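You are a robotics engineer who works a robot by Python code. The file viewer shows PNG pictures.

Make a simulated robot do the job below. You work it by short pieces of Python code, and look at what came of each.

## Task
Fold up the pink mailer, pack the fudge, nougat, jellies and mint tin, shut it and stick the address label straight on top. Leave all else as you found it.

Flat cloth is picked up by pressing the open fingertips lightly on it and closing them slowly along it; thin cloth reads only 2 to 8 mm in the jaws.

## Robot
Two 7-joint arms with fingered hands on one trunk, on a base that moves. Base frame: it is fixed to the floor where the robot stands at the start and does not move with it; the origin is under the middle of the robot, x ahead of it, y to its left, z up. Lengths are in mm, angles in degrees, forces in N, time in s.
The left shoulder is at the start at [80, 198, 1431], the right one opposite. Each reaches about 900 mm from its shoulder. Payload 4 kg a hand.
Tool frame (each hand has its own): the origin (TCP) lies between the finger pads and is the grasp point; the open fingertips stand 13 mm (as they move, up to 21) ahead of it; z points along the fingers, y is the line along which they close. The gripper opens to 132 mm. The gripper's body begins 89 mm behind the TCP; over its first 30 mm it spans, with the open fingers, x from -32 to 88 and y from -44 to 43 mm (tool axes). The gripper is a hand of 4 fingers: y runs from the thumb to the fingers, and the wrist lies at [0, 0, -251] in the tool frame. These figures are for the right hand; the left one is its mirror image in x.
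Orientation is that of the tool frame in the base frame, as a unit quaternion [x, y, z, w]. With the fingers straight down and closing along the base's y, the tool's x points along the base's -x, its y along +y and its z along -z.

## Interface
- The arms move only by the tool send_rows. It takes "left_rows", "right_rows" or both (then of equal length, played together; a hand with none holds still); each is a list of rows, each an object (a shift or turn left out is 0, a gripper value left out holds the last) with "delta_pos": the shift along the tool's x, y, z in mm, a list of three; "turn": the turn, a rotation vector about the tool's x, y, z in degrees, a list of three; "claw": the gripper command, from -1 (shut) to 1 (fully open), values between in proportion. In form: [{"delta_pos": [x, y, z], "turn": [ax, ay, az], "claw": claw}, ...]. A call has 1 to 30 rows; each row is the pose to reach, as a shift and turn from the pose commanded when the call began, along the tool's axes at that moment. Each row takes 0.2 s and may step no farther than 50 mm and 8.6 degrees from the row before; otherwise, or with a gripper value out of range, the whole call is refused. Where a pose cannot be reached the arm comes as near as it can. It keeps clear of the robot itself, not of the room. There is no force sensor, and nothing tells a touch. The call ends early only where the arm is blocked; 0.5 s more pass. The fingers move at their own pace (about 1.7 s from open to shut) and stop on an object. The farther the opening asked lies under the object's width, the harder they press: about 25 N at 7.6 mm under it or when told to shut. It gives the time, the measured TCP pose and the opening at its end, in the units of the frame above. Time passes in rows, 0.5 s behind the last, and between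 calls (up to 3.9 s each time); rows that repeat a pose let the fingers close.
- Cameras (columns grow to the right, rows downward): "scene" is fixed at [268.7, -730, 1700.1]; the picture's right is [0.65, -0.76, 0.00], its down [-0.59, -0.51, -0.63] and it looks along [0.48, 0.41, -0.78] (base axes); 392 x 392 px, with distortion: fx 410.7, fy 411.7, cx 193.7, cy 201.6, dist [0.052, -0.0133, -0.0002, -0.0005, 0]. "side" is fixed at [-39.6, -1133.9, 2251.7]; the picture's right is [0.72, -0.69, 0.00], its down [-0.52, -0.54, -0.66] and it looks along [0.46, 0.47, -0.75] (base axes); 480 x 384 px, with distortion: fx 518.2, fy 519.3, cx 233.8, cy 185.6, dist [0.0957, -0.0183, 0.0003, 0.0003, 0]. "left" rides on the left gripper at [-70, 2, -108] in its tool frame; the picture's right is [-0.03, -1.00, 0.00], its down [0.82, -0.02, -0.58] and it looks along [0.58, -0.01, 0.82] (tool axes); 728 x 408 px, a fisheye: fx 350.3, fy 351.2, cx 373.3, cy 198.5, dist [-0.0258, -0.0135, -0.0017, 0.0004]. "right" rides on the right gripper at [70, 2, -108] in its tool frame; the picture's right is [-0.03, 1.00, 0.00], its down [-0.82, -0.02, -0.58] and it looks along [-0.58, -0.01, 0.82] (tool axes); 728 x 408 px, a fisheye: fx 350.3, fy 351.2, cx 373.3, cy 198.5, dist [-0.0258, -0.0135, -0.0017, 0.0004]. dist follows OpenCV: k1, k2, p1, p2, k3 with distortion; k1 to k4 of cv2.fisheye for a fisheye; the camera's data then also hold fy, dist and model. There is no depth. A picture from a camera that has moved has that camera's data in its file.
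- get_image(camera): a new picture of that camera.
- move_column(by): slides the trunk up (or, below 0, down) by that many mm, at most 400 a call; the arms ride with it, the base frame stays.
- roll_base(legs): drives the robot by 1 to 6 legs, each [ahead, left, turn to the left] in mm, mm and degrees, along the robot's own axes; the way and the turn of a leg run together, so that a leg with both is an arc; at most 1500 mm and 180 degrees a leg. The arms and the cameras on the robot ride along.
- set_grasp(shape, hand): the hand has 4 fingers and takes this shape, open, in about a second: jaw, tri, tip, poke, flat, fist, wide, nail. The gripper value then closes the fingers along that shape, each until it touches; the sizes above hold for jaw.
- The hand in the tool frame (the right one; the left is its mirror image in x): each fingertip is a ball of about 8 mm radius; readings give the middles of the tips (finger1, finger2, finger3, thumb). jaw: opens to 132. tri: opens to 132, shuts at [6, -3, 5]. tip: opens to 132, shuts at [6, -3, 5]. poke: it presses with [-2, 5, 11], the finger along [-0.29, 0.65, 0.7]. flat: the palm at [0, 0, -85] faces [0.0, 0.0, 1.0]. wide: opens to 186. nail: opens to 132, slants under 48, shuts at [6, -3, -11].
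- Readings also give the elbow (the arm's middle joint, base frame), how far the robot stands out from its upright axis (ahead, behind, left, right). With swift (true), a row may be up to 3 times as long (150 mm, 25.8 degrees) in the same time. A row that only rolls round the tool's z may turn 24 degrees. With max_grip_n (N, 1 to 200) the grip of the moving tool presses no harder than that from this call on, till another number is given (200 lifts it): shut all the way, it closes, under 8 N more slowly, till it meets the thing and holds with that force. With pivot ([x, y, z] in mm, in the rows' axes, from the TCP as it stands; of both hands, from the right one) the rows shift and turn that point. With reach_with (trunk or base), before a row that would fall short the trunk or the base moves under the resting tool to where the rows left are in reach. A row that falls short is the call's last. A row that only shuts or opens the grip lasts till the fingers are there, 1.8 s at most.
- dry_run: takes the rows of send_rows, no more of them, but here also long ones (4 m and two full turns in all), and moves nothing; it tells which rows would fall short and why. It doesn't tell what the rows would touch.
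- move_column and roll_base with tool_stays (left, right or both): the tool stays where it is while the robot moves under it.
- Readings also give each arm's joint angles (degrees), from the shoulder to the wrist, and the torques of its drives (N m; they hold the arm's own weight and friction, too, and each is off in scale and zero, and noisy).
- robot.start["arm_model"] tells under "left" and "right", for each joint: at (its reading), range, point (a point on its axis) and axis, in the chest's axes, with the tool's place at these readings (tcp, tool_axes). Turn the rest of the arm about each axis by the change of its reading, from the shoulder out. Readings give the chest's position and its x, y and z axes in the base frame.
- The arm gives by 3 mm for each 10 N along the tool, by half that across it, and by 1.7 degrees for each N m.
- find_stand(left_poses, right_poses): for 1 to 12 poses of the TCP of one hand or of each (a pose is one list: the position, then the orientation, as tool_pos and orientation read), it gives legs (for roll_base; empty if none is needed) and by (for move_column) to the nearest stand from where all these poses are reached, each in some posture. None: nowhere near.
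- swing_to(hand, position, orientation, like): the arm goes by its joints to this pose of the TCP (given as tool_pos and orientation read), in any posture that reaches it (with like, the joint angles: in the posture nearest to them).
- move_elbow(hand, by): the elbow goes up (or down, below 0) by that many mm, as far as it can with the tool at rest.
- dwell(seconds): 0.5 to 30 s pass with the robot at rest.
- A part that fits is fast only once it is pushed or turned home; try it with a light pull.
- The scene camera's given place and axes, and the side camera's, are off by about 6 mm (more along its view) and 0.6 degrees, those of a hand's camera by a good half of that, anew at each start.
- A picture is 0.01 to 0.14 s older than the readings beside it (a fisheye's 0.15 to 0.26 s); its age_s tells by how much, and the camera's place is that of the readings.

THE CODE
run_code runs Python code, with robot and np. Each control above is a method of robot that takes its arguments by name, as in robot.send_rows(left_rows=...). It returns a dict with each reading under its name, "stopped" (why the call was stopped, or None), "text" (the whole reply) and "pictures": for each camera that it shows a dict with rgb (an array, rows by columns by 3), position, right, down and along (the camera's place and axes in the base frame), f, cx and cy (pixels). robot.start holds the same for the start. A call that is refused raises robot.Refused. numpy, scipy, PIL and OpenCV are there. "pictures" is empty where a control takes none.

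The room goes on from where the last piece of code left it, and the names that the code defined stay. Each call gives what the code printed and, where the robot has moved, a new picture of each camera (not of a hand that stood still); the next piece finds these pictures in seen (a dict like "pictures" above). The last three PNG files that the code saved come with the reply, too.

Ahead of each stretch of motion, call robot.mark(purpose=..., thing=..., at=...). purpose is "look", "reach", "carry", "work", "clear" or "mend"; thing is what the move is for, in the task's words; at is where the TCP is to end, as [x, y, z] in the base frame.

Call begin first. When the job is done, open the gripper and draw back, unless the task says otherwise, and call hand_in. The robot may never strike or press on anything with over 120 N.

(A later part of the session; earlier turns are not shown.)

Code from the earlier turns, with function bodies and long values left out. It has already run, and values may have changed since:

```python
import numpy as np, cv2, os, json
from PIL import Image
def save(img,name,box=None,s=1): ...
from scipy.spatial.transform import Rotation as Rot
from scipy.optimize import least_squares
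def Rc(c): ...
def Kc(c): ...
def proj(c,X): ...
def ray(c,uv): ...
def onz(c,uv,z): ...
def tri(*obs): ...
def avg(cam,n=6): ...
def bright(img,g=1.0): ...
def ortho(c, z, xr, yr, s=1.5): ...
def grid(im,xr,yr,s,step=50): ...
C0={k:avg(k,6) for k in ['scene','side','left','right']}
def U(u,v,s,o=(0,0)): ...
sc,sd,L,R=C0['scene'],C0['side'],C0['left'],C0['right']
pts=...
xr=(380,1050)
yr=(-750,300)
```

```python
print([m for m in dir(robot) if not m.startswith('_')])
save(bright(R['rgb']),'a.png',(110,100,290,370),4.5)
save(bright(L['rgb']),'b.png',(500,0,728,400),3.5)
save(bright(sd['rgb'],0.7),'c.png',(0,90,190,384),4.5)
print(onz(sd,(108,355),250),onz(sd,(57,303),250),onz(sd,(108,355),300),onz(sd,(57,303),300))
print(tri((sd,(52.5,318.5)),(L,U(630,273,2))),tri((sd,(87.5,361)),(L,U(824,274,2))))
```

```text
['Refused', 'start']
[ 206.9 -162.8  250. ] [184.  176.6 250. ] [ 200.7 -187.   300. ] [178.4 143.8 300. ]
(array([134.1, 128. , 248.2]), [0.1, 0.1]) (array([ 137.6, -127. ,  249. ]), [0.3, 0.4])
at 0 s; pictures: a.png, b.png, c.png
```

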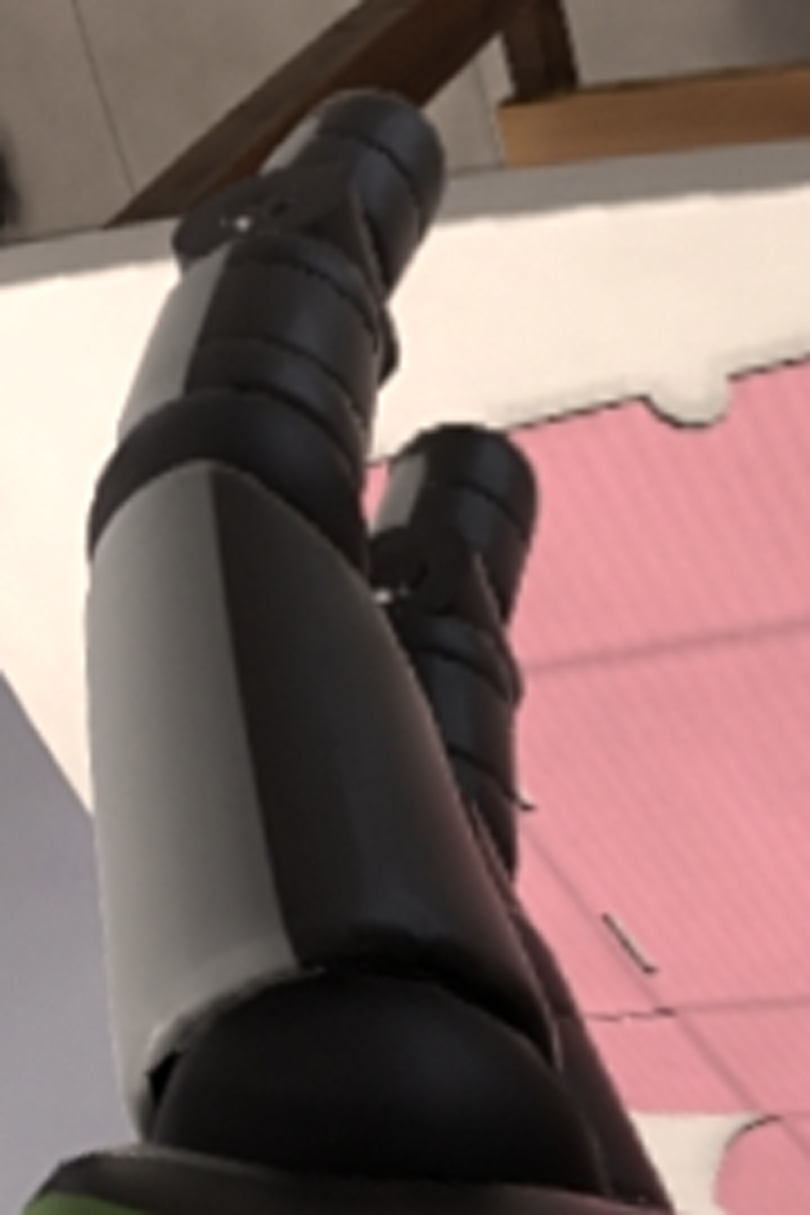

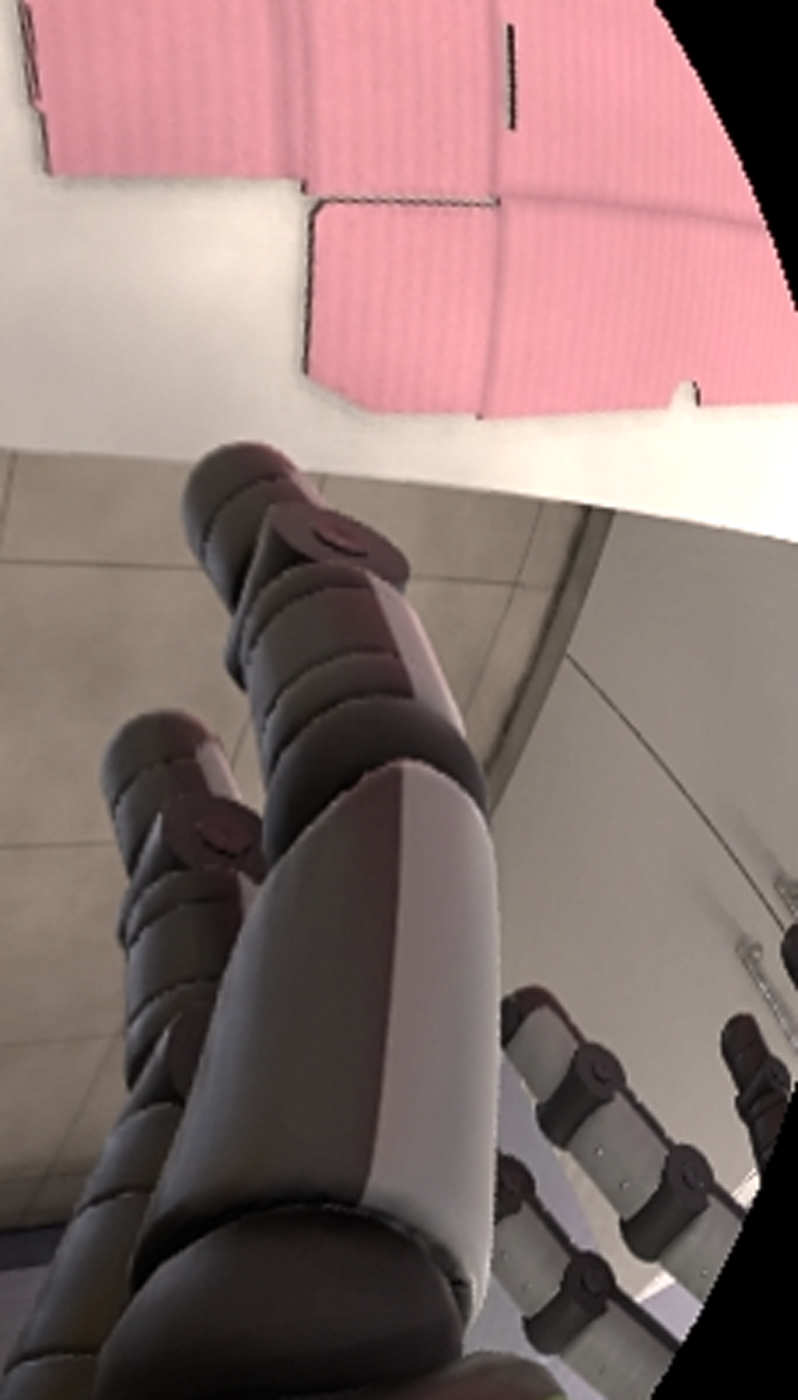

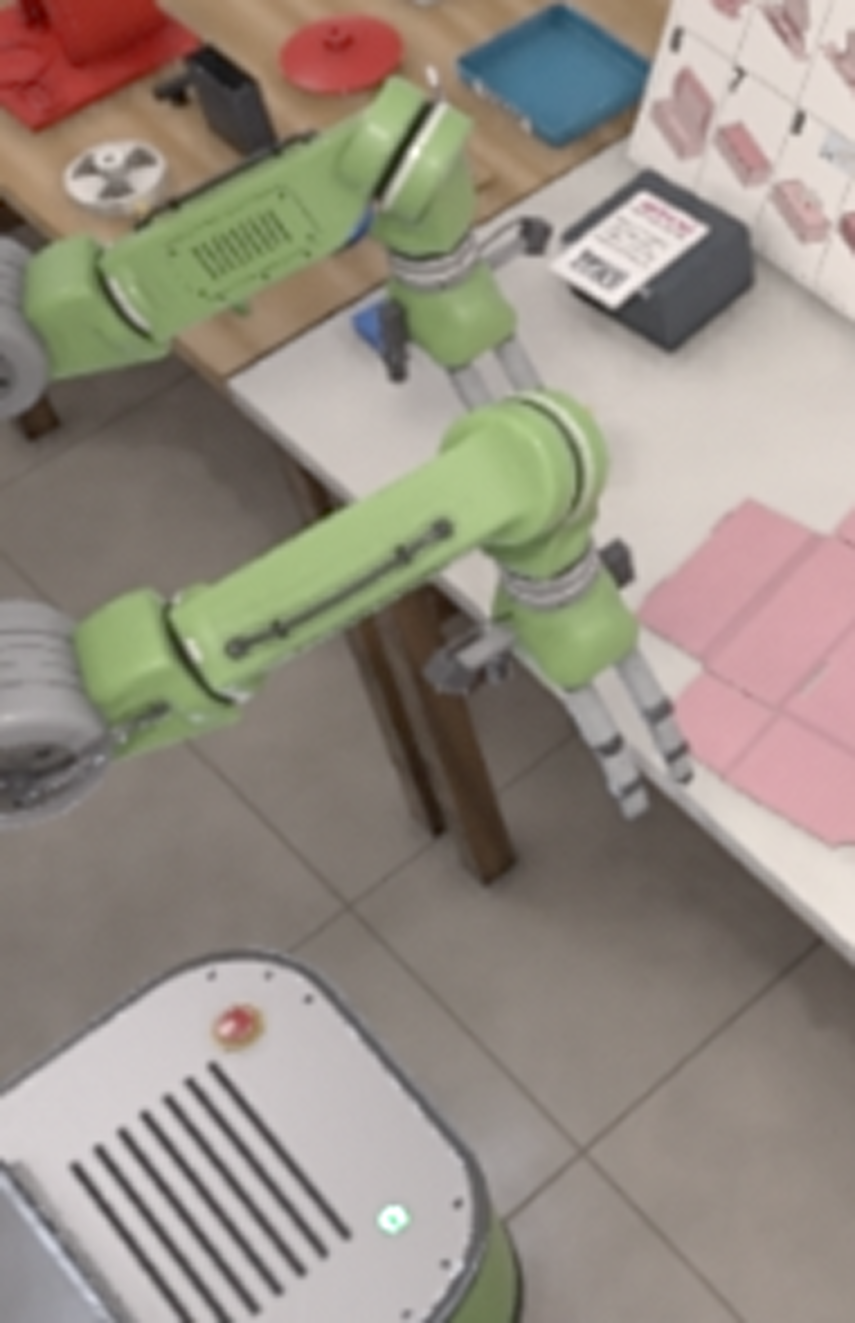

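```python
from scipy.spatial.transform import Slerp
from scipy.interpolate import PchipInterpolator
A=lambda *a: np.array(a,float)
def rot(ax,deg): ax=np.array(ax,float); return Rot.from_rotvec(ax/np.linalg.norm(ax)*np.radians(deg)).as_matrix()
X_,Y_,Z_=np.eye(3)
DOWN=np.diag([-1.,1,-1])
S=dict(robot.start); cmd={}; claw={'left':1.,'right':1.}
def meas(h): return np.array(S[h+'_tool_pos'],float),Rot.from_quat(S[h+'_orientation']).as_matrix()
def sync(hs=('left','right')):
    for h in hs: cmd[h]=meas(h)
sync()
def upd(r):
    global LAST
    LAST=r
    for k,v in r.items():
        if k not in('pictures',): S[k]=v
    if r.get('stopped'): print('STOPPED:',r['stopped'])
    return r
def tips(h):
    p,Rm=meas(h); return p+np.array(S[h+'_fingertips'])@Rm.T
def rep(hs=('left','right')):
    for h in hs:
        p,Rm=meas(h); e=np.degrees(Rot.from_matrix(Rm@cmd[h][1].T).as_rotvec())
        print(h,'p',p,'err',p-cmd[h][0],'rot err',e,'gap',S[h+'_finger_gap'],S[h+'_shape'],'q',np.array(S[h+'_joint angles']),'tq',S[h+'_joint torques'])
        print('   tips(tool)',np.array(S[h+'_fingertips']).tolist())
    print('clock',S['clock'],'base',S['robot x, y, heading'],'chest',S['chest position'])
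def ang(Ra,Rb): return np.degrees(Rot.from_matrix(Ra.T@Rb).magnitude())
def path(h,keys,v=30.,w=7.,n=None,ease=True,start=None):
    # keys: (p,R[,claw]); smooth path from the commanded pose; v mm and w deg per row at most
    st=start or (cmd[h][0],cmd[h][1],claw[h])
    K=[st]
    for k in keys: K.append((np.array(k[0],float),k[1] if k[1] is not None else K[-1][1],k[2] if len(k)>2 and k[2] is not None else K[-1][2]))
    d=[max(np.linalg.norm(b[0]-a[0])/v,ang(a[1],b[1])/w,abs(b[2]-a[2])/0.23,1e-3) for a,b in zip(K,K[1:])]
    t=np.r_[0,np.cumsum(d)]
    fp=PchipInterpolator(t,np.array([k[0] for k in K])); fr=Slerp(t,Rot.from_matrix(np.array([k[1] for k in K])))
    N=n or max(1,int(np.ceil(t[-1]*(1.2 if ease else 1))))
    while True:
        s=np.arange(1,N+1)/N
        if ease and N>3:
            a=min(0.2,2.5/N); s=np.where(s<a,s*s/(2*a),np.where(s>1-a,1-a-(1-s)**2/(2*a),s-a/2))/(1-a)
        tt=np.clip(s*t[-1],0,t[-1])
        out=[(fp(x),fr(x).as_matrix(),float(np.interp(x,t,[k[2] for k in K]))) for x in tt]
        pr=[st]+out
        if max(np.linalg.norm(b[0]-a[0]) for a,b in zip(pr,pr[1:]))<49 and max(ang(a[1],b[1]) for a,b in zip(pr,pr[1:]))<8.5: return out
        N+=1
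def torows(h,P,base=None):
    p0,R0=base or cmd[h]
    return [dict(delta_pos=[round(float(x),2) for x in R0.T@(p-p0)],turn=[round(float(x),3) for x in np.degrees(Rot.from_matrix(R0.T@Rm).as_rotvec())],claw=round(float(np.clip(c,-1,1)),4)) for p,Rm,c in P]
def pad(d):
    n=max(len(P) for P in d.values()); return {h:list(P)+[P[-1]]*(n-len(P)) for h,P in d.items()},n
def dry(left=None,right=None):
    d,n=pad({h:P for h,P in(('left',left),('right',right)) if P})
    idx=np.unique(np.round(np.linspace(0,n-1,min(n,30))).astype(int))
    r=robot.dry_run(**{h+'_rows':torows(h,[P[i] for i in idx]) for h,P in d.items()})
    print('dry',n,':',r['text'][:700]); return r
def run(left=None,right=None,**kw):
    d,n=pad({h:P for h,P in(('left',left),('right',right)) if P})
    i=0
    while i<n:
        j=min(n,i+30)
        # keep the turn from the call's start under 170 degrees
        r=upd(robot.send_rows(**{h+'_rows':torows(h,P[i:j]) for h,P in d.items()},**kw))
        for h,P in d.items(): cmd[h]=(P[j-1][0],P[j-1][1]); claw[h]=P[j-1][2]
        if r.get('stopped'):
            print(r['text']); sync(d.keys()); return False
        i=j
    return True
def g2c(g,full=132.): return 2*g/full-1
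# arm model
AM=robot.start['arm_model']
def fk(h,q,allp=False):
    m=AM[h]; Rm=np.eye(3); t=np.zeros(3); pts=[]
    for i in range(7):
        pt=np.array(m['point'][i]); pts.append(Rm@pt+t)
        r=rot(m['axis'][i],q[i]-m['at'][i]); t=t+Rm@(pt-r@pt); Rm=Rm@r
    out=(Rm@np.array(m['tcp'])+t,Rm@np.array(m['tool_axes']).T)
    return out+(np.array(pts),) if allp else out
def ik(h,p,Rm,q0=None,chest=None,head=None):
    q0=np.array(S[h+'_joint angles'] if q0 is None else q0,float)
    ch=np.array(S['chest position'] if chest is None else chest,float)
    Ra=np.array(S['chest axes']).T if head is None else rot(Z_,head)
    pl=Ra.T@(p-ch); Rl=Ra.T@Rm; rg=np.array(AM[h]['range'])
    def f(q):
        a,b=fk(h,q); return np.r_[a-pl,Rot.from_matrix(b@Rl.T).as_rotvec()*300,(q-q0)*0.01]
    s=least_squares(f,np.clip(q0,rg[:,0]+1.1,rg[:,1]-1.1),bounds=(rg[:,0]+1,rg[:,1]-1))
    return s.x,np.linalg.norm(s.fun[:6]),fk(h,s.x,True)[2]@Ra.T+ch
print(fk('left',S['left_joint angles'])[0]+S['chest position'])
print('cabinet',onz(R,U(205,150,2),0),onz(R,U(165,0,2),0),'bin',onz(R,U(215,290,2),0),'leg',onz(R,U(535,110,2),0),onz(R,U(1080,92,2),0))
print('edge',[onz(R,U(*p,2),802) for p in[(144,342),(500,284),(860,265),(1300,275)]],[onz(L,U(*p,2),802) for p in[(188,291),(700,252),(1350,290)]])
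print('base front',onz(sd,U(245,950,4.5,(0,90)),249),onz(sd,U(470,1150,4.5,(0,90)),249),onz(sd,U(360,1020,4.5,(0,90)),249))
```

```text
[458.2 -18.2 973. ]
cabinet [  426.  -1360.1     0. ] [   74.6 -1417.1     0. ] bin [  734.6 -1452.      0. ] leg [ 484.  -630.3    0. ] [449.5 253.6   0. ]
edge [array([ 428. , -682.1,  802. ]), array([ 415.2, -406.7,  802. ]), array([ 412.2, -243.6,  802. ]), array([405.6,  18.6, 802. ])] [array([397.9, 302.2, 802. ]), array([407. ,   0.4, 802. ]), array([ 419.8, -387.5,  802. ])]
base front [181.  195.3 249. ] [ 218.8 -117.7  249. ] [218.   58.1 249. ]
at 0 s; pictures: none, as the robot has not moved
```

```python
def frame(x,y,a,z=802.): return (A(x,y,z),rot(Z_,a))
def W(B,u,v,w): return B[0]+B[1]@A(u,v,w)
def WR(B,Rl): return B[1]@Rl
B0=frame(606,-377.6,11.7); B1=frame(463,-350,1.7)
def tilt(R0,toward,deg):
    # lean the tool so that the fingers point toward the given horizontal direction
    return rot(np.cross(-Z_,toward),deg)@R0
for bx,dz in[(40,110),(0,160),(20,160)]:
    ch=A(bx+4,-345,1429.5-dz); print('stand',bx,dz)
    for h,p,Rm in[('left',W(B0,25,0,15),WR(B0,DOWN)),('left',W(B1,25,0,15),WR(B1,DOWN)),
        ('right',W(B1,-145,-10,-45),WR(B1,tilt(DOWN,X_,45))),('right',W(B1,-62,-10,38),WR(B1,tilt(DOWN,X_,45)))]:
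        q,e,pts=ik(h,p,Rm,chest=ch,head=0); print(h,q,round(e,1),'elbow',pts[3],'wrist',pts[5])
```

```text
stand 40 110
left [-24.   41.6  -0.1  50.5 143.1 112.6 -91.2] 0.0 elbow [ 350.5 -248.1 1092.8] wrist [ 630.4 -372.5 1068.3]
left [ -29.     8.2   12.4   87.2  127.5  138.  -111.8] 0.0 elbow [ 224.2 -203.1 1009. ] wrist [ 488.  -349.2 1068.3]
right [-84.  -43.9  30.6  92.5 106.8  91.8 155. ] 0.0 elbow [ 109.7 -661.  1027.2] wrist [ 140.7 -369.7  934.8]
right [-59.9 -44.2  36.1 102.9 116.2  85.2 128.3] 0.0 elbow [  69.4 -632.7 1028.2] wrist [ 223.6 -367.2 1017.7]
stand 0 160
left [-22.4  52.9  -2.3  42.  142.8 113.3 -93.2] 0.0 elbow [ 347.1 -255.7 1090.1] wrist [ 630.4 -372.5 1068.3]
left [ -26.5   14.1   17.    81.8  119.1  148.9 -122.7] 0.0 elbow [ 224.2 -217.5  981.9] wrist [ 488.  -349.2 1068.3]
right [-71.3 -46.1  33.6 100.4 110.7  88.3 140.8] 0.0 elbow [  43.2 -657.2  981.6] wrist [ 140.7 -369.7  934.8]
right [-51.  -41.6  40.1 106.1 120.2  88.7 113.5] 0.0 elbow [  32.1 -603.7  975.4] wrist [ 223.6 -367.2 1017.7]
stand 20 160
left [-23.2  45.7   1.2  50.5 138.8 120.5 -96.3] 0.0 elbow [ 347.9 -251.7 1064.3] wrist [ 630.4 -372.5 1068.3]
left [ -27.7   10.    19.3   84.9  116.6  151.9 -124. ] 0.0 elbow [ 228.6 -213.   975.6] wrist [ 488.  -349.2 1068.3]
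right [-77.5 -47.   33.6 101.  107.7  93.5 143.6] 0.0 elbow [  74.7 -665.7  983.8] wrist [ 140.7 -369.7  934.8]
right [-55.2 -43.7  39.5 108.2 117.3  91.1 116.3] 0.0 elbow [  49.7 -617.4  978.3] wrist [ 223.6 -367.2 1017.7]
at 0 s; pictures: none, as the robot has not moved
```

```python
robot.mark(purpose='reach',thing='pink mailer',at=[458,-364,972])
upd(robot.roll_base(legs=[[3,-343,0]]))
upd(robot.move_column(by=-155,tool_stays='both'))
sync(); rep()
C1={k:avg(k,3) for k in ['left','right']}
```

```text
left p [ 462.9 -361.6  971.6] err [0. 0. 0.] rot err [0. 0. 0.] gap 131.9 jaw q [ -29.7   10.    20.3   86.1  111.1  158.1 -129.1] tq [1.32, 11.17, 6.63, 4.05, 0.25, -0.04, 0.11]
   tips(tool) [[-17.6, 73.9, 5.0], [18.4, 74.3, 5.4], [18.0, -74.5, 4.8], [-16.9, -73.9, 4.9]]
right p [ 360.8 -636.1  972. ] err [0. 0. 0.] rot err [0. 0. 0.] gap 132.0 jaw q [ 18.9 -39.4  62.6  89.  120.8 146.8  11.8] tq [0.52, 4.29, 9.2, 7.1, 0.14, 0.06, -0.12]
   tips(tool) [[17.6, 73.4, 5.0], [-17.8, 73.6, 4.2], [-18.6, -73.9, 5.1], [17.9, -74.4, 4.9]]
clock 4.9 base [6.1, -343.7, 0.2] chest [6.9, -346.6, 1414.4]
at 5 s; pictures: scene, right, left, side
```

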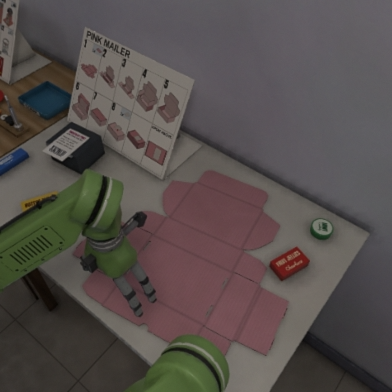

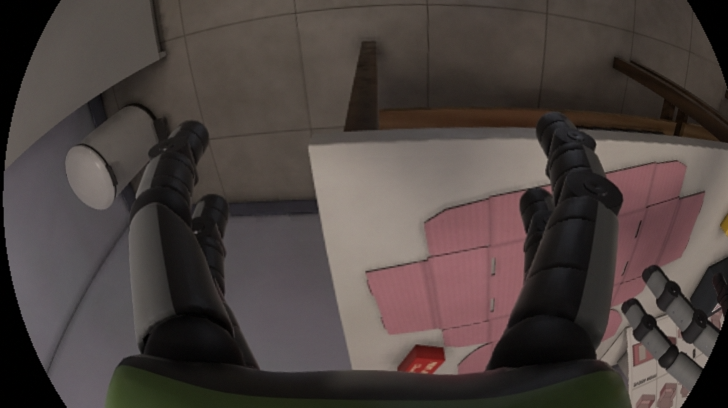

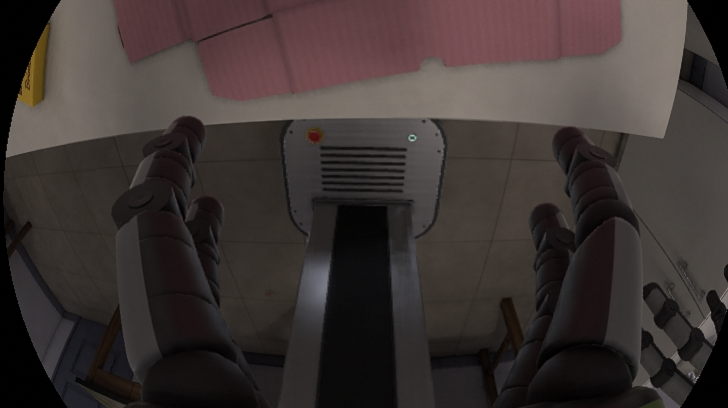

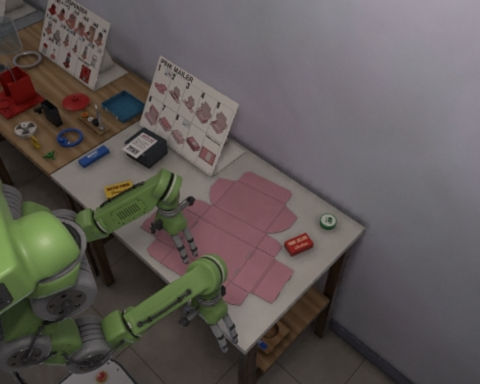

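```python
print(LAST['text'][:1500])
save(bright(C1['left']['rgb']),'a.png',(0,0,728,200),2.2)
save(bright(C1['right']['rgb']),'b.png',(290,120,728,390),3.4)
```

```text
clock: 4.9
left_tool_pos: [462.9, -361.6, 971.6]
left_orientation: [-0.003, 1.0, 0.001, -0.001]
left_finger_gap: 131.9
left_shape: jaw
left_fingertips: [[-17.6, 73.9, 5.0], [18.4, 74.3, 5.4], [18.0, -74.5, 4.8], [-16.9, -73.9, 4.9]]
left_joint angles: [-29.7, 10.0, 20.3, 86.1, 111.1, 158.1, -129.1]
left_joint torques: [1.32, 11.17, 6.63, 4.05, 0.25, -0.04, 0.11]
left_elbow: [209.9, -218.8, 1120.1]
right_tool_pos: [360.8, -636.1, 972.0]
right_orientation: [-0.002, 1.0, 0.001, 0.0]
right_finger_gap: 132.0
right_shape: jaw
right_fingertips: [[17.6, 73.4, 5.0], [-17.8, 73.6, 4.2], [-18.6, -73.9, 5.1], [17.9, -74.4, 4.9]]
right_joint angles: [18.9, -39.4, 62.6, 89.0, 120.8, 146.8, 11.8]
right_joint torques: [0.52, 4.29, 9.2, 7.1, 0.14, 0.06, -0.12]
right_elbow: [79.4, -539.3, 1144.2]
right hand out of reach, approached as far as the arm can: row 1
trunk travel left (down, up): [-816.0, 24.0]
robot x, y, heading: [6.1, -343.7, 0.2]
stands out: [553.0, 275.0, 289.0, 375.0]
chest position: [6.9, -346.6, 1414.4]
chest axes: [[1.0, 0.0054, -0.0015], [-0.0054, 1.0, 0.0006], [0.0015, -0.0006, 1.0]]
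at 5 s; pictures: a.png, b.png
```

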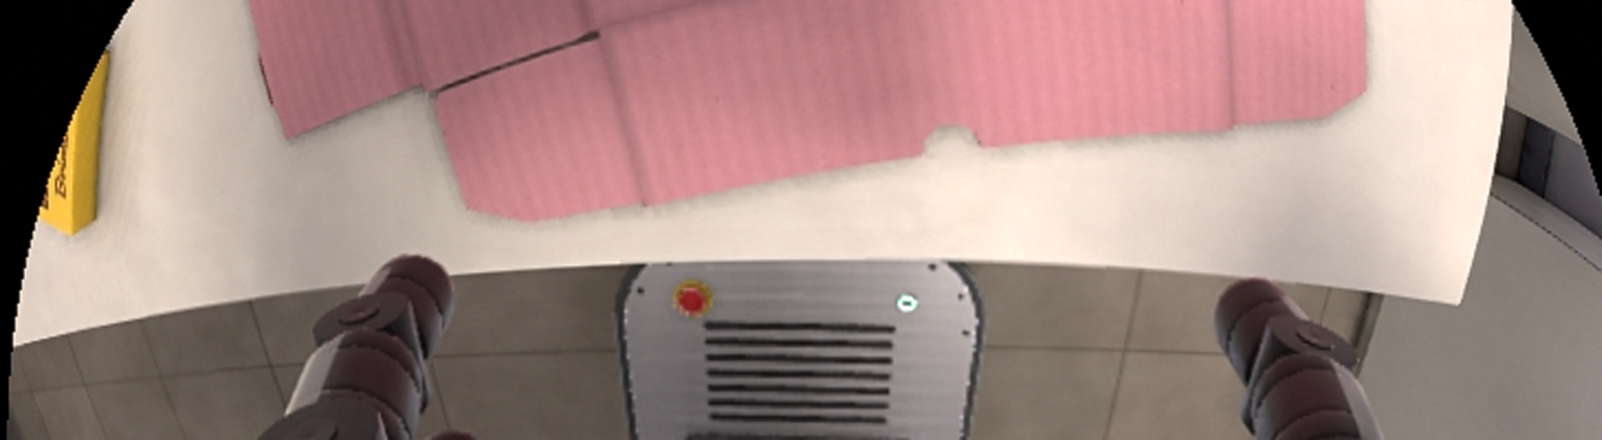

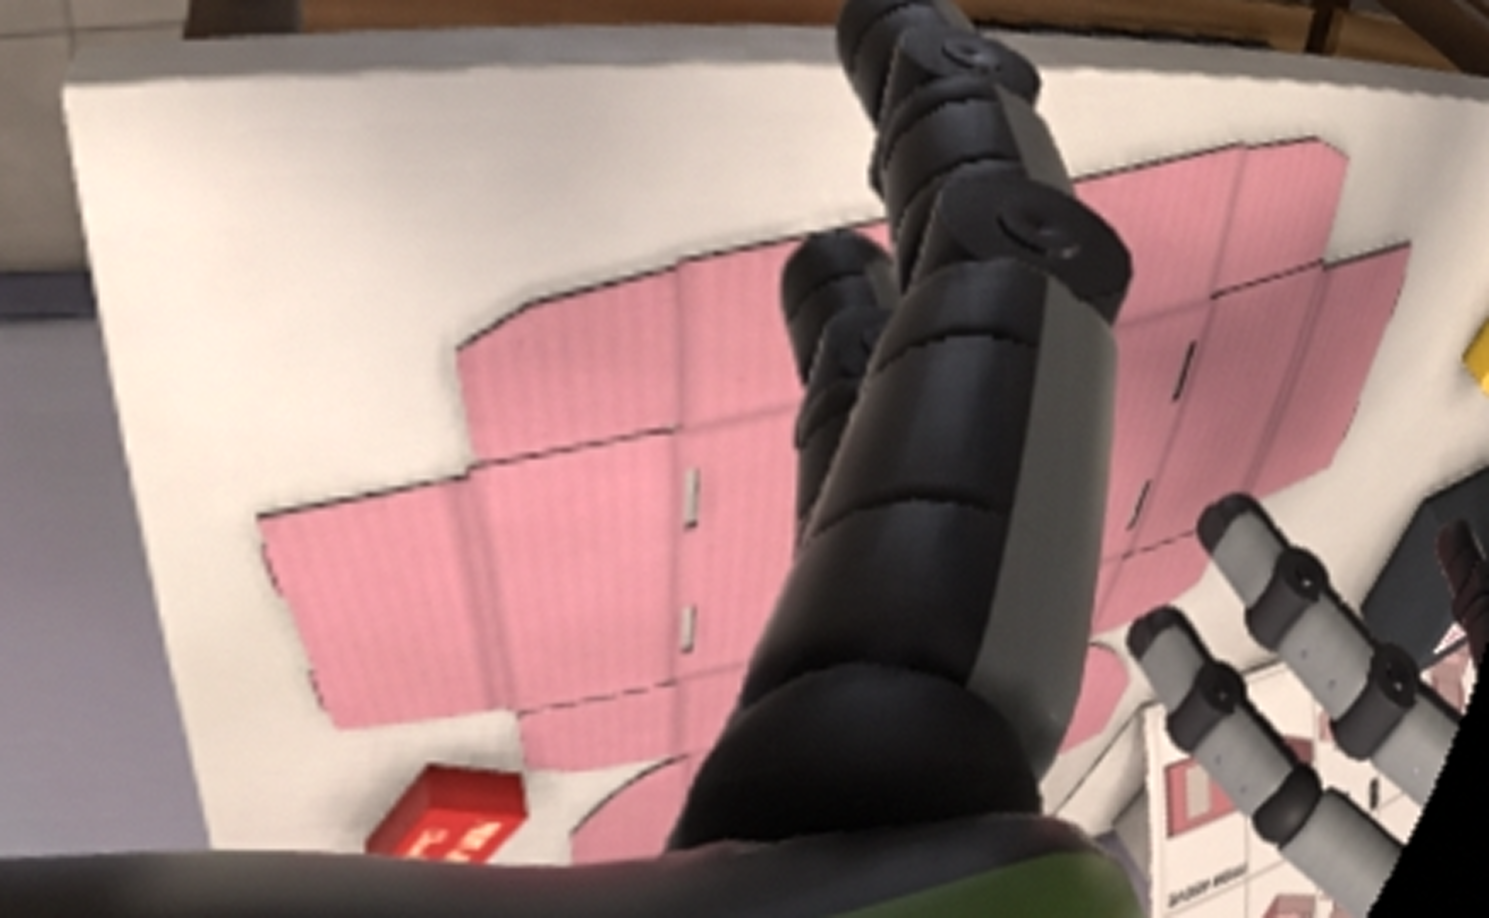

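```python
L1,R1=C1['left'],C1['right']
uL=lambda u,v:U(u,v,2.2); uR=lambda u,v:U(u,v,3.4,(290,120))
pts={
'base FL':[(R,U(783,438,2)),(L,U(1284,116,2)),(L1,uL(599,35)),(R1,uR(1210,299))],
'ear chamfer L1':[(R,U(850,313,2)),(L,U(1212,236,2)),(L1,uL(532,222)),(R1,uR(1317,138))],
'ear chamfer L2':[(R,U(906,326,2)),(L,U(1177,213,2)),(L1,uL(467,208)),(R1,uR(1348,158))],
'front wall L':[(R,U(748,325,2)),(L,U(1276,238,2)),(L1,uL(645,206)),(R1,uR(1243,145))],
'inner L front':[(L,U(1029,99,2)),(L1,uL(288,138)),(R1,uR(1410,243))],
'front wall R':[(L1,uL(1232,129)),(R1,uR(680,261))],
'ear R2':[(L1,uL(1367,91)),(R1,uR(458,350))],
'table FR':[(R,U(144,342,2)),(L1,uL(1461,304)),(R1,uR(62,88))],
'slot L far end':[(R,U(817,597,2)),(R1,uR(1132,528))],
'slot R far end':[(R,U(510,631,2)),(R1,uR(686,650))],
}
for k,o in pts.items(): print(k,*tri(*o))
```

```text
base FL [ 508.1 -280.1  802.5] [3.0, 2.2, 0.4, 1.3]
ear chamfer L1 [ 435.7 -248.9  803. ] [1.9, 1.9, 2.0, 1.8]
ear chamfer L2 [ 443.5 -221.6  803.4] [1.6, 2.5, 2.7, 1.5]
front wall L [ 441.2 -295.9  803.1] [2.7, 2.3, 2.0, 2.0]
inner L front [ 485.1 -133.5  802.6] [1.7, 2.9, 1.5]
front wall R [ 487.7 -521.8  802.9] [2.1, 2.0]
ear R2 [ 519.8 -587.6  804.1] [3.0, 3.3]
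table FR [ 431.1 -696.7  798.2] [3.4, 4.8, 1.7]
slot L far end [ 640.  -254.2  800.2] [0.1, 0.1]
slot R far end [ 689.4 -473.   796.1] [0.1, 0.1]
at 5 s; pictures: none, as the robot has not moved
```

```python
TZ=800.
B0=frame(606.5,-378.5,11.6,TZ); B1=frame(463,-350,1.8,TZ)
robot.mark(purpose='reach',thing='pink mailer',at=W(B0,25,0,22).round().tolist())
upd(robot.move_column(by=-115)); sync(); rep()
PL=path('left',[(W(B0,-10,0,45),WR(B0,DOWN)),(W(B0,25,0,24),WR(B0,DOWN))])
r=dry(left=PL)
```

```text
left p [ 462.9 -361.5  857.3] err [0. 0. 0.] rot err [0. 0. 0.] gap 131.9 jaw q [ -29.7   10.6   19.1   86.8  111.   158.2 -129.2] tq [1.24, 10.74, 6.64, 4.14, 0.29, -0.09, 0.11]
   tips(tool) [[-17.6, 73.9, 5.0], [18.4, 74.3, 5.4], [18.0, -74.5, 4.8], [-16.9, -73.9, 4.9]]
right p [ 360.9 -634.4  857.2] err [0. 0. 0.] rot err [0. 0. 0.] gap 132.0 jaw q [ 18.9 -38.8  61.6  89.5 120.6 147.1  11.7] tq [0.55, 4.46, 9.06, 6.79, 0.26, -0.04, -0.03]
   tips(tool) [[17.6, 73.4, 5.0], [-17.8, 73.6, 4.2], [-18.6, -73.9, 5.1], [17.9, -74.4, 4.9]]
clock 6.8 base [6.1, -343.7, 0.2] chest [6.6, -346.6, 1299.7]
dry 8 : every row is in reach
left fingertips at the last pose, as now bent (base frame): [[633.0, -297.0, 819.0], [598.0, -304.0, 819.0], [628.0, -449.0, 819.0], [663.0, -442.0, 820.0]]
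at 7 s; pictures: scene, right, left, side
```

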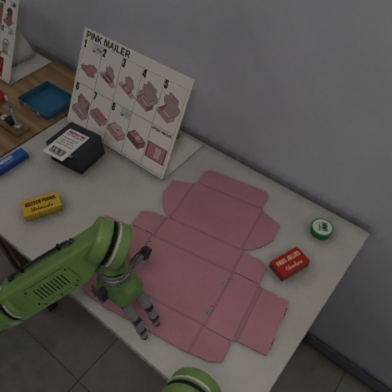

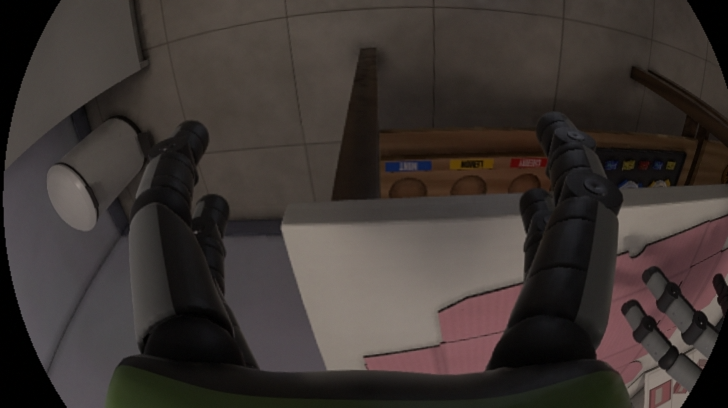

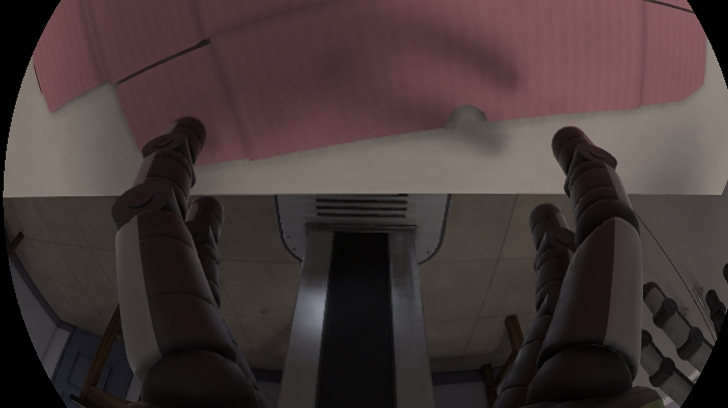

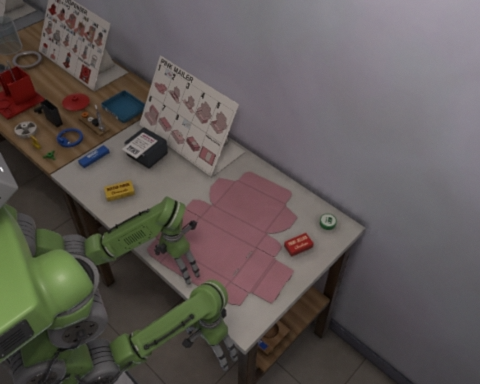

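```python
C2={k:avg(k,5) for k in ['scene','side','left','right']}
robot.mark(purpose='reach',thing='pink mailer',at=W(B0,25,0,12).round().tolist())
PL=path('left',[(W(B0,0,0,45),WR(B0,DOWN)),(W(B0,25,0,24),WR(B0,DOWN))])
PL+=[(W(B0,25,0,w),WR(B0,DOWN),1.) for w in(19,15,12)]
run(left=PL); rep(['left'])
```

```text
left p [ 632.9 -373.9  813.2] err [ 1.9 -0.4  1.2] rot err [-0.1 -0.1 -0.1] gap 131.9 jaw q [-22.8  56.8  -9.   38.7 147.3 104.3 -88.8] tq [0.99, 15.28, 5.94, 2.72, 0.18, -0.43, 0.15]
   tips(tool) [[-18.5, 75.2, 4.6], [17.9, 74.5, 4.6], [18.0, -74.5, 4.8], [-16.9, -73.9, 4.9]]
clock 9.3 base [6.0, -343.7, 0.2] chest [5.9, -346.0, 1298.6]
at 9 s; pictures: scene, left, side
```

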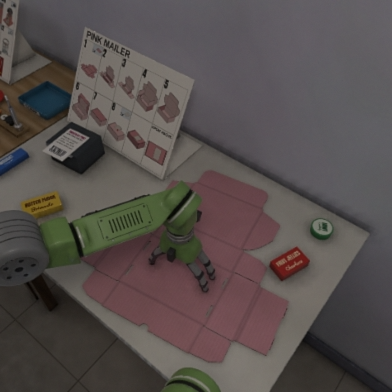

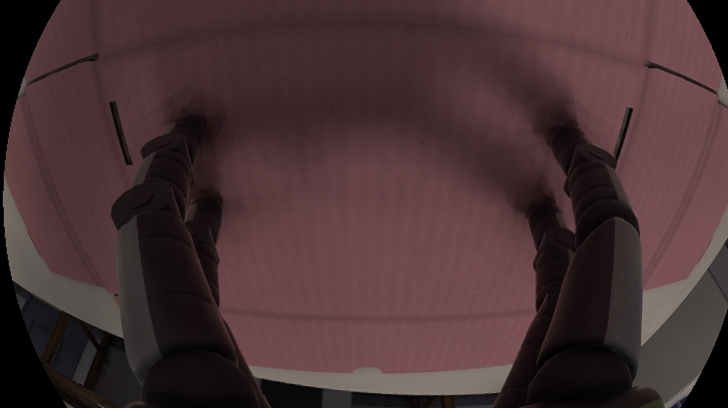

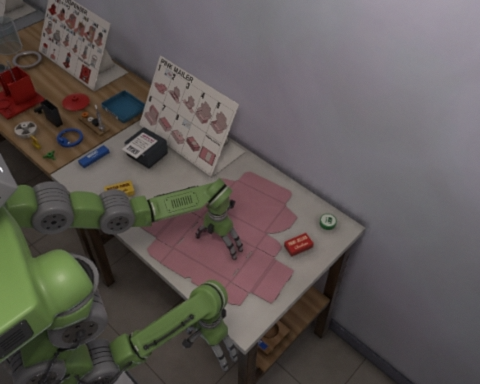

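```python
robot.mark(purpose='carry',thing='pink mailer',at=W(B1,25,0,9).round().tolist())
PL=[(W(B0,25,0,9),WR(B0,DOWN),1.)]
PL+=path('left',[(W(B1,25,0,9),WR(B1,DOWN))],v=18,start=PL[-1])
run(left=PL); rep(['left'])
```

```text
left p [ 491.9 -349.   814.4] err [3.9 0.2 5.4] rot err [-0.1 -0.3 -0.1] gap 131.1 jaw q [ -26.7   16.8    8.4   83.8  126.6  139.1 -115.3] tq [0.7, 6.28, 2.87, 1.1, 0.54, 0.62, 0.03]
   tips(tool) [[-18.5, 75.2, 4.6], [18.1, 74.5, 5.6], [18.0, -74.5, 4.8], [-16.9, -73.9, 4.9]]
clock 12.0 base [6.1, -343.7, 0.2] chest [6.3, -346.0, 1298.5]
at 12 s; pictures: scene, left, side
```

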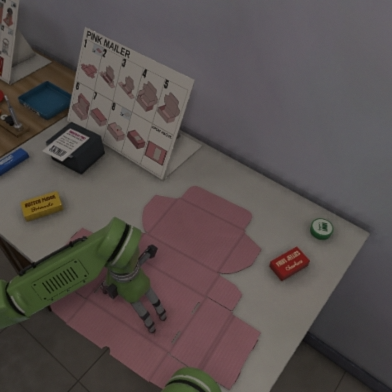

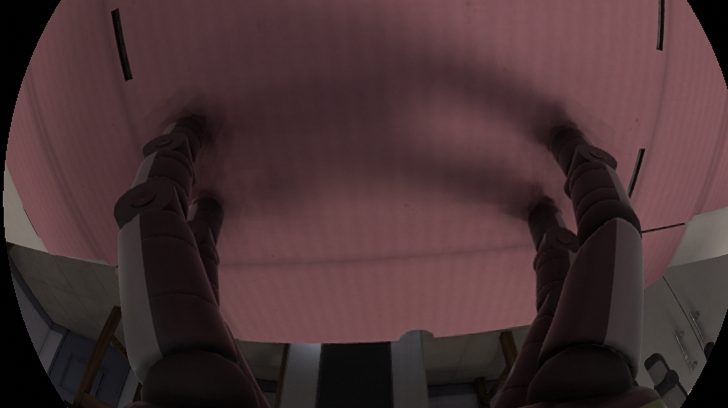

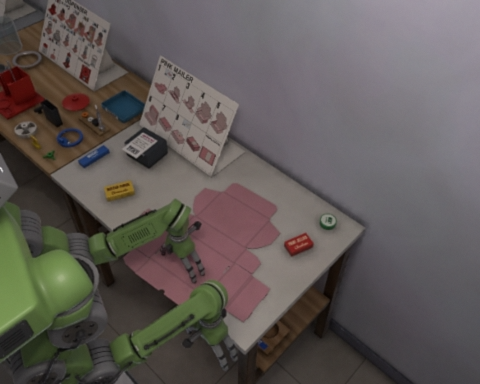

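```python
C3={k:avg(k,3) for k in ['scene','side','left','right']}
xr=(300,900);yr=(-720,-20)
Image.fromarray(grid(ortho(C3['scene'],802.5,xr,yr,1.8),xr,yr,1.8)).save('a.png')
xr=(320,620);yr=(-600,-120)
Image.fromarray(grid(ortho(C3['left'],802.5,xr,yr,2.8),xr,yr,2.8)).save('b.png')
save(bright(C3['right']['rgb']),'c.png',(280,150,728,400),3)
```

```text
at 12 s; pictures: a.png, b.png, c.png
```

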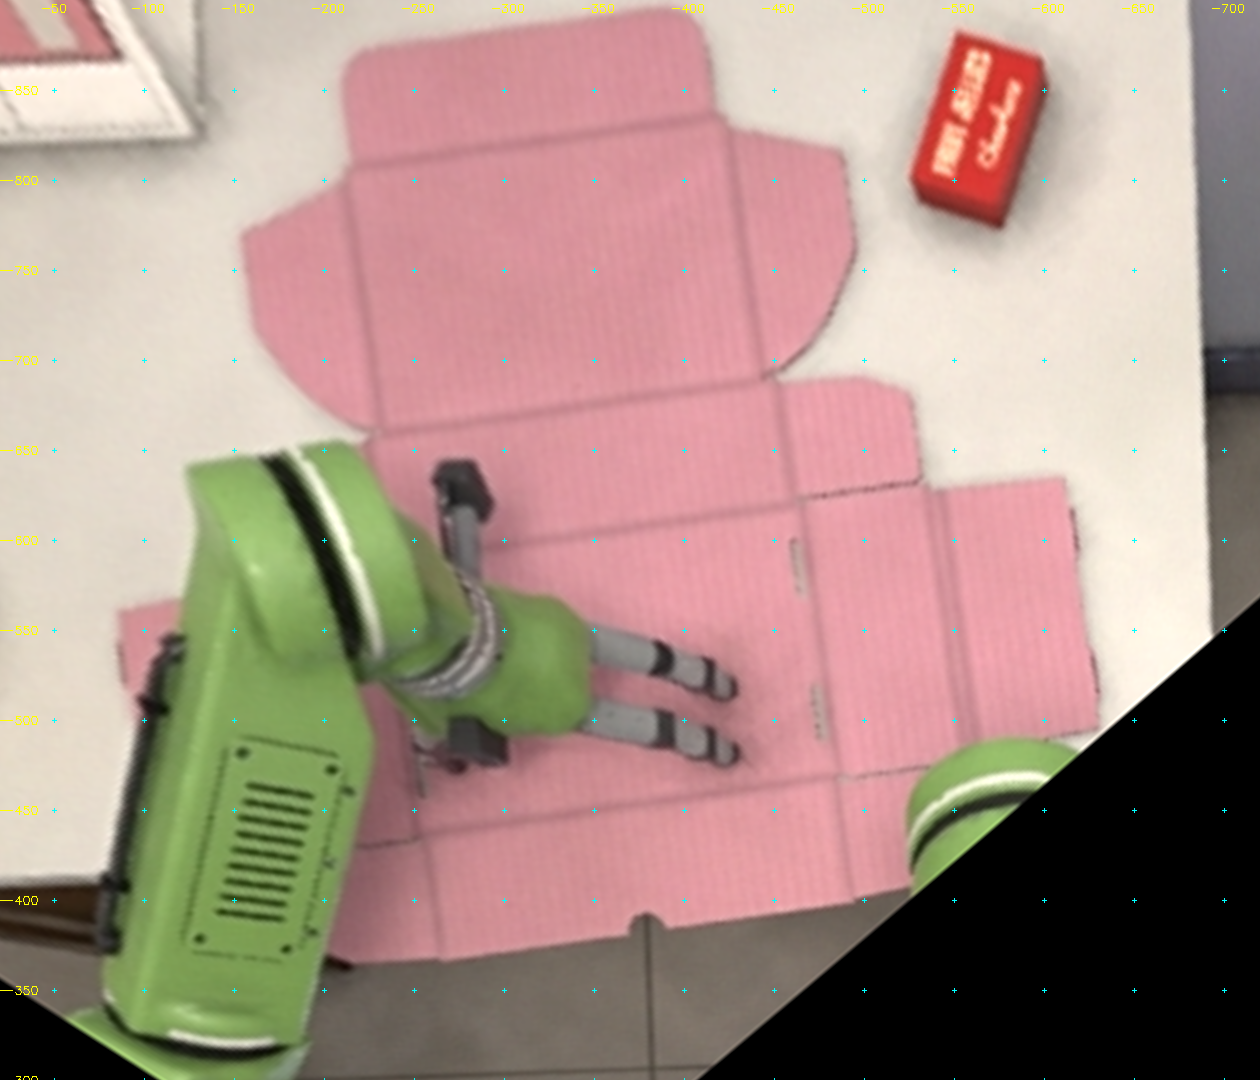

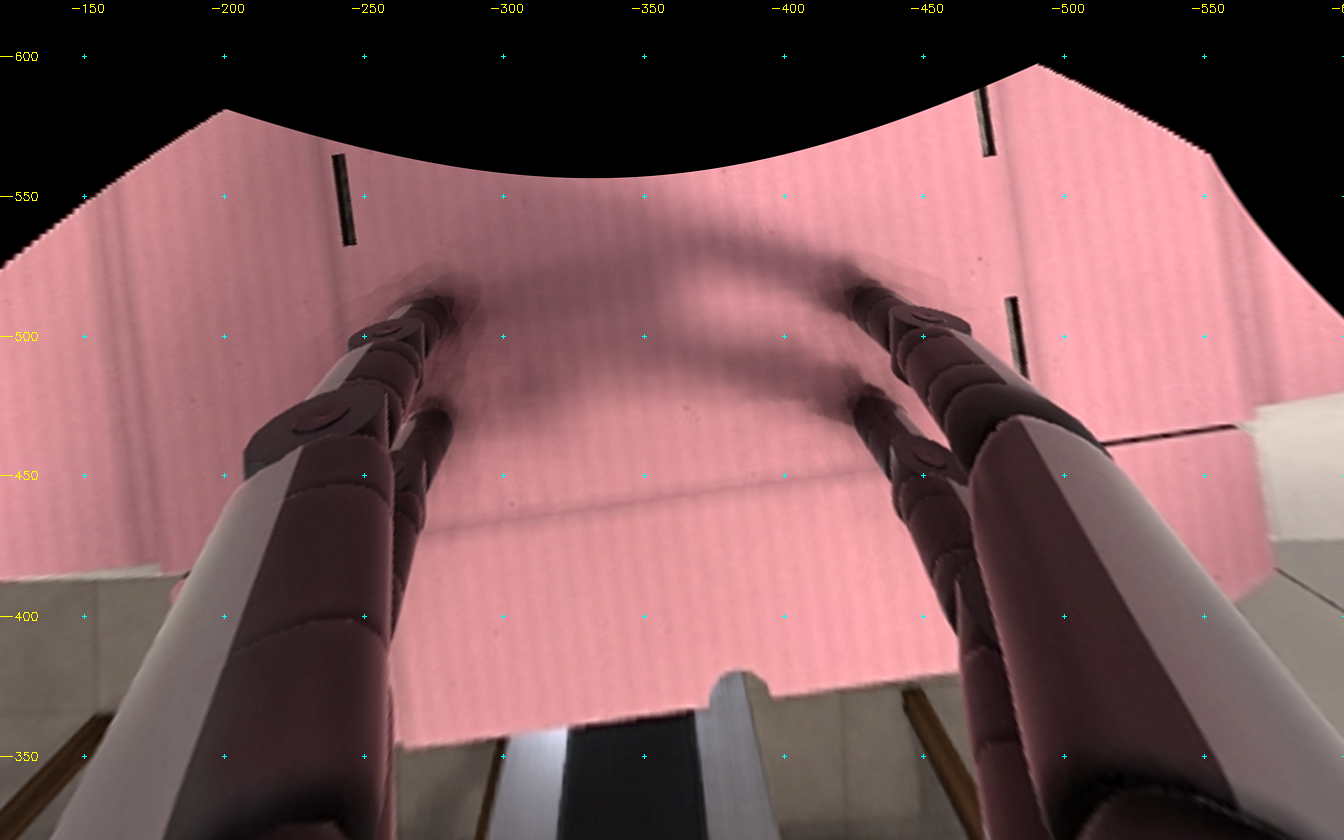

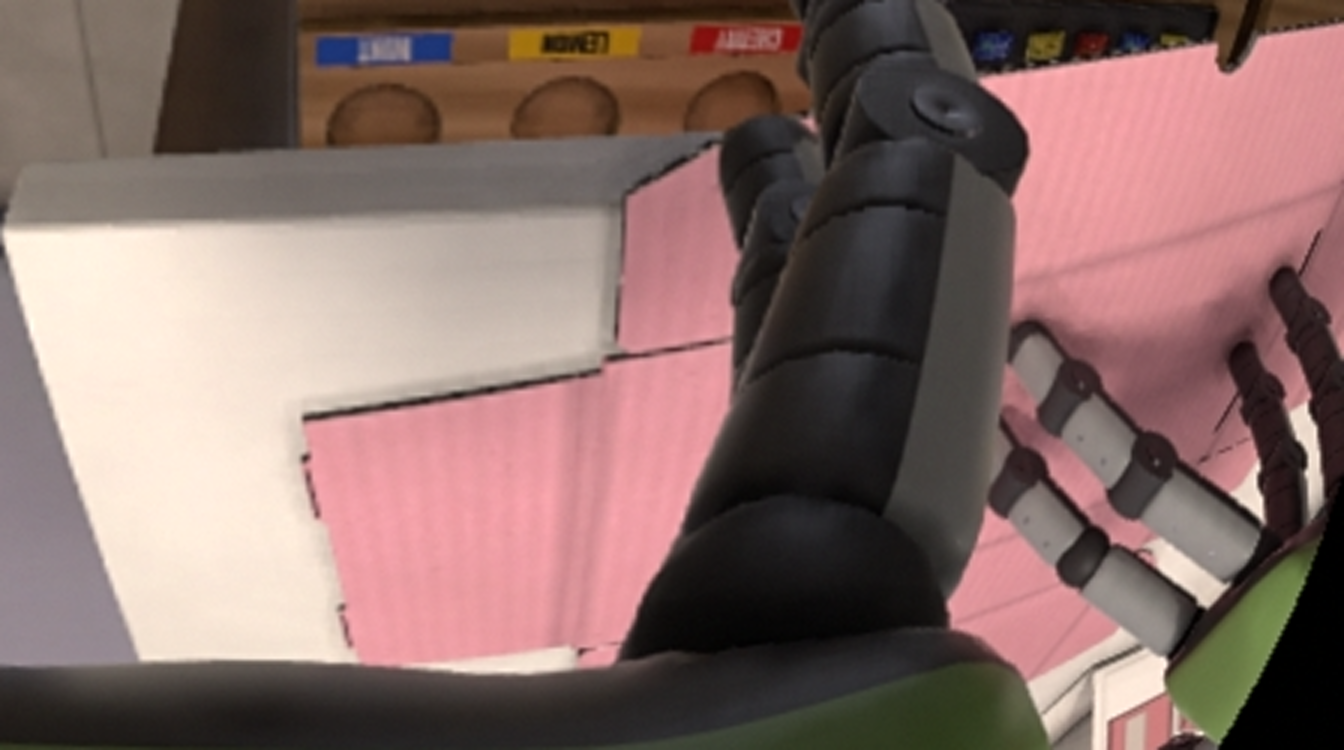

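```python
# store which camera each picture is from
for Cx in (C0,C1,C2,C3):
    for k,c in Cx.items(): c['name']=k
CAL={k:np.zeros(6) for k in['scene','side','left','right']}
def cal(c,x=None):
    x=CAL[c['name']] if x is None else x
    c0=c.get('raw',c); d=dict(c0); Rm=Rc(c0)
    Rn=Rot.from_rotvec(np.radians(x[:3])).as_matrix()@Rm
    d['right'],d['down'],d['along']=Rn; d['position']=c0['position']+x[3:]@Rm; d['raw']=c0
    return d
save(bright(C2['left']['rgb']),'a.png',(0,0,728,240),2.2)
save(bright(C2['scene']['rgb']),'b.png',(130,160,380,392),5.5)
save(bright(C2['side']['rgb']),'c.png',(170,160,380,360),6)
```

```text
at 12 s; pictures: a.png, b.png, c.png
```

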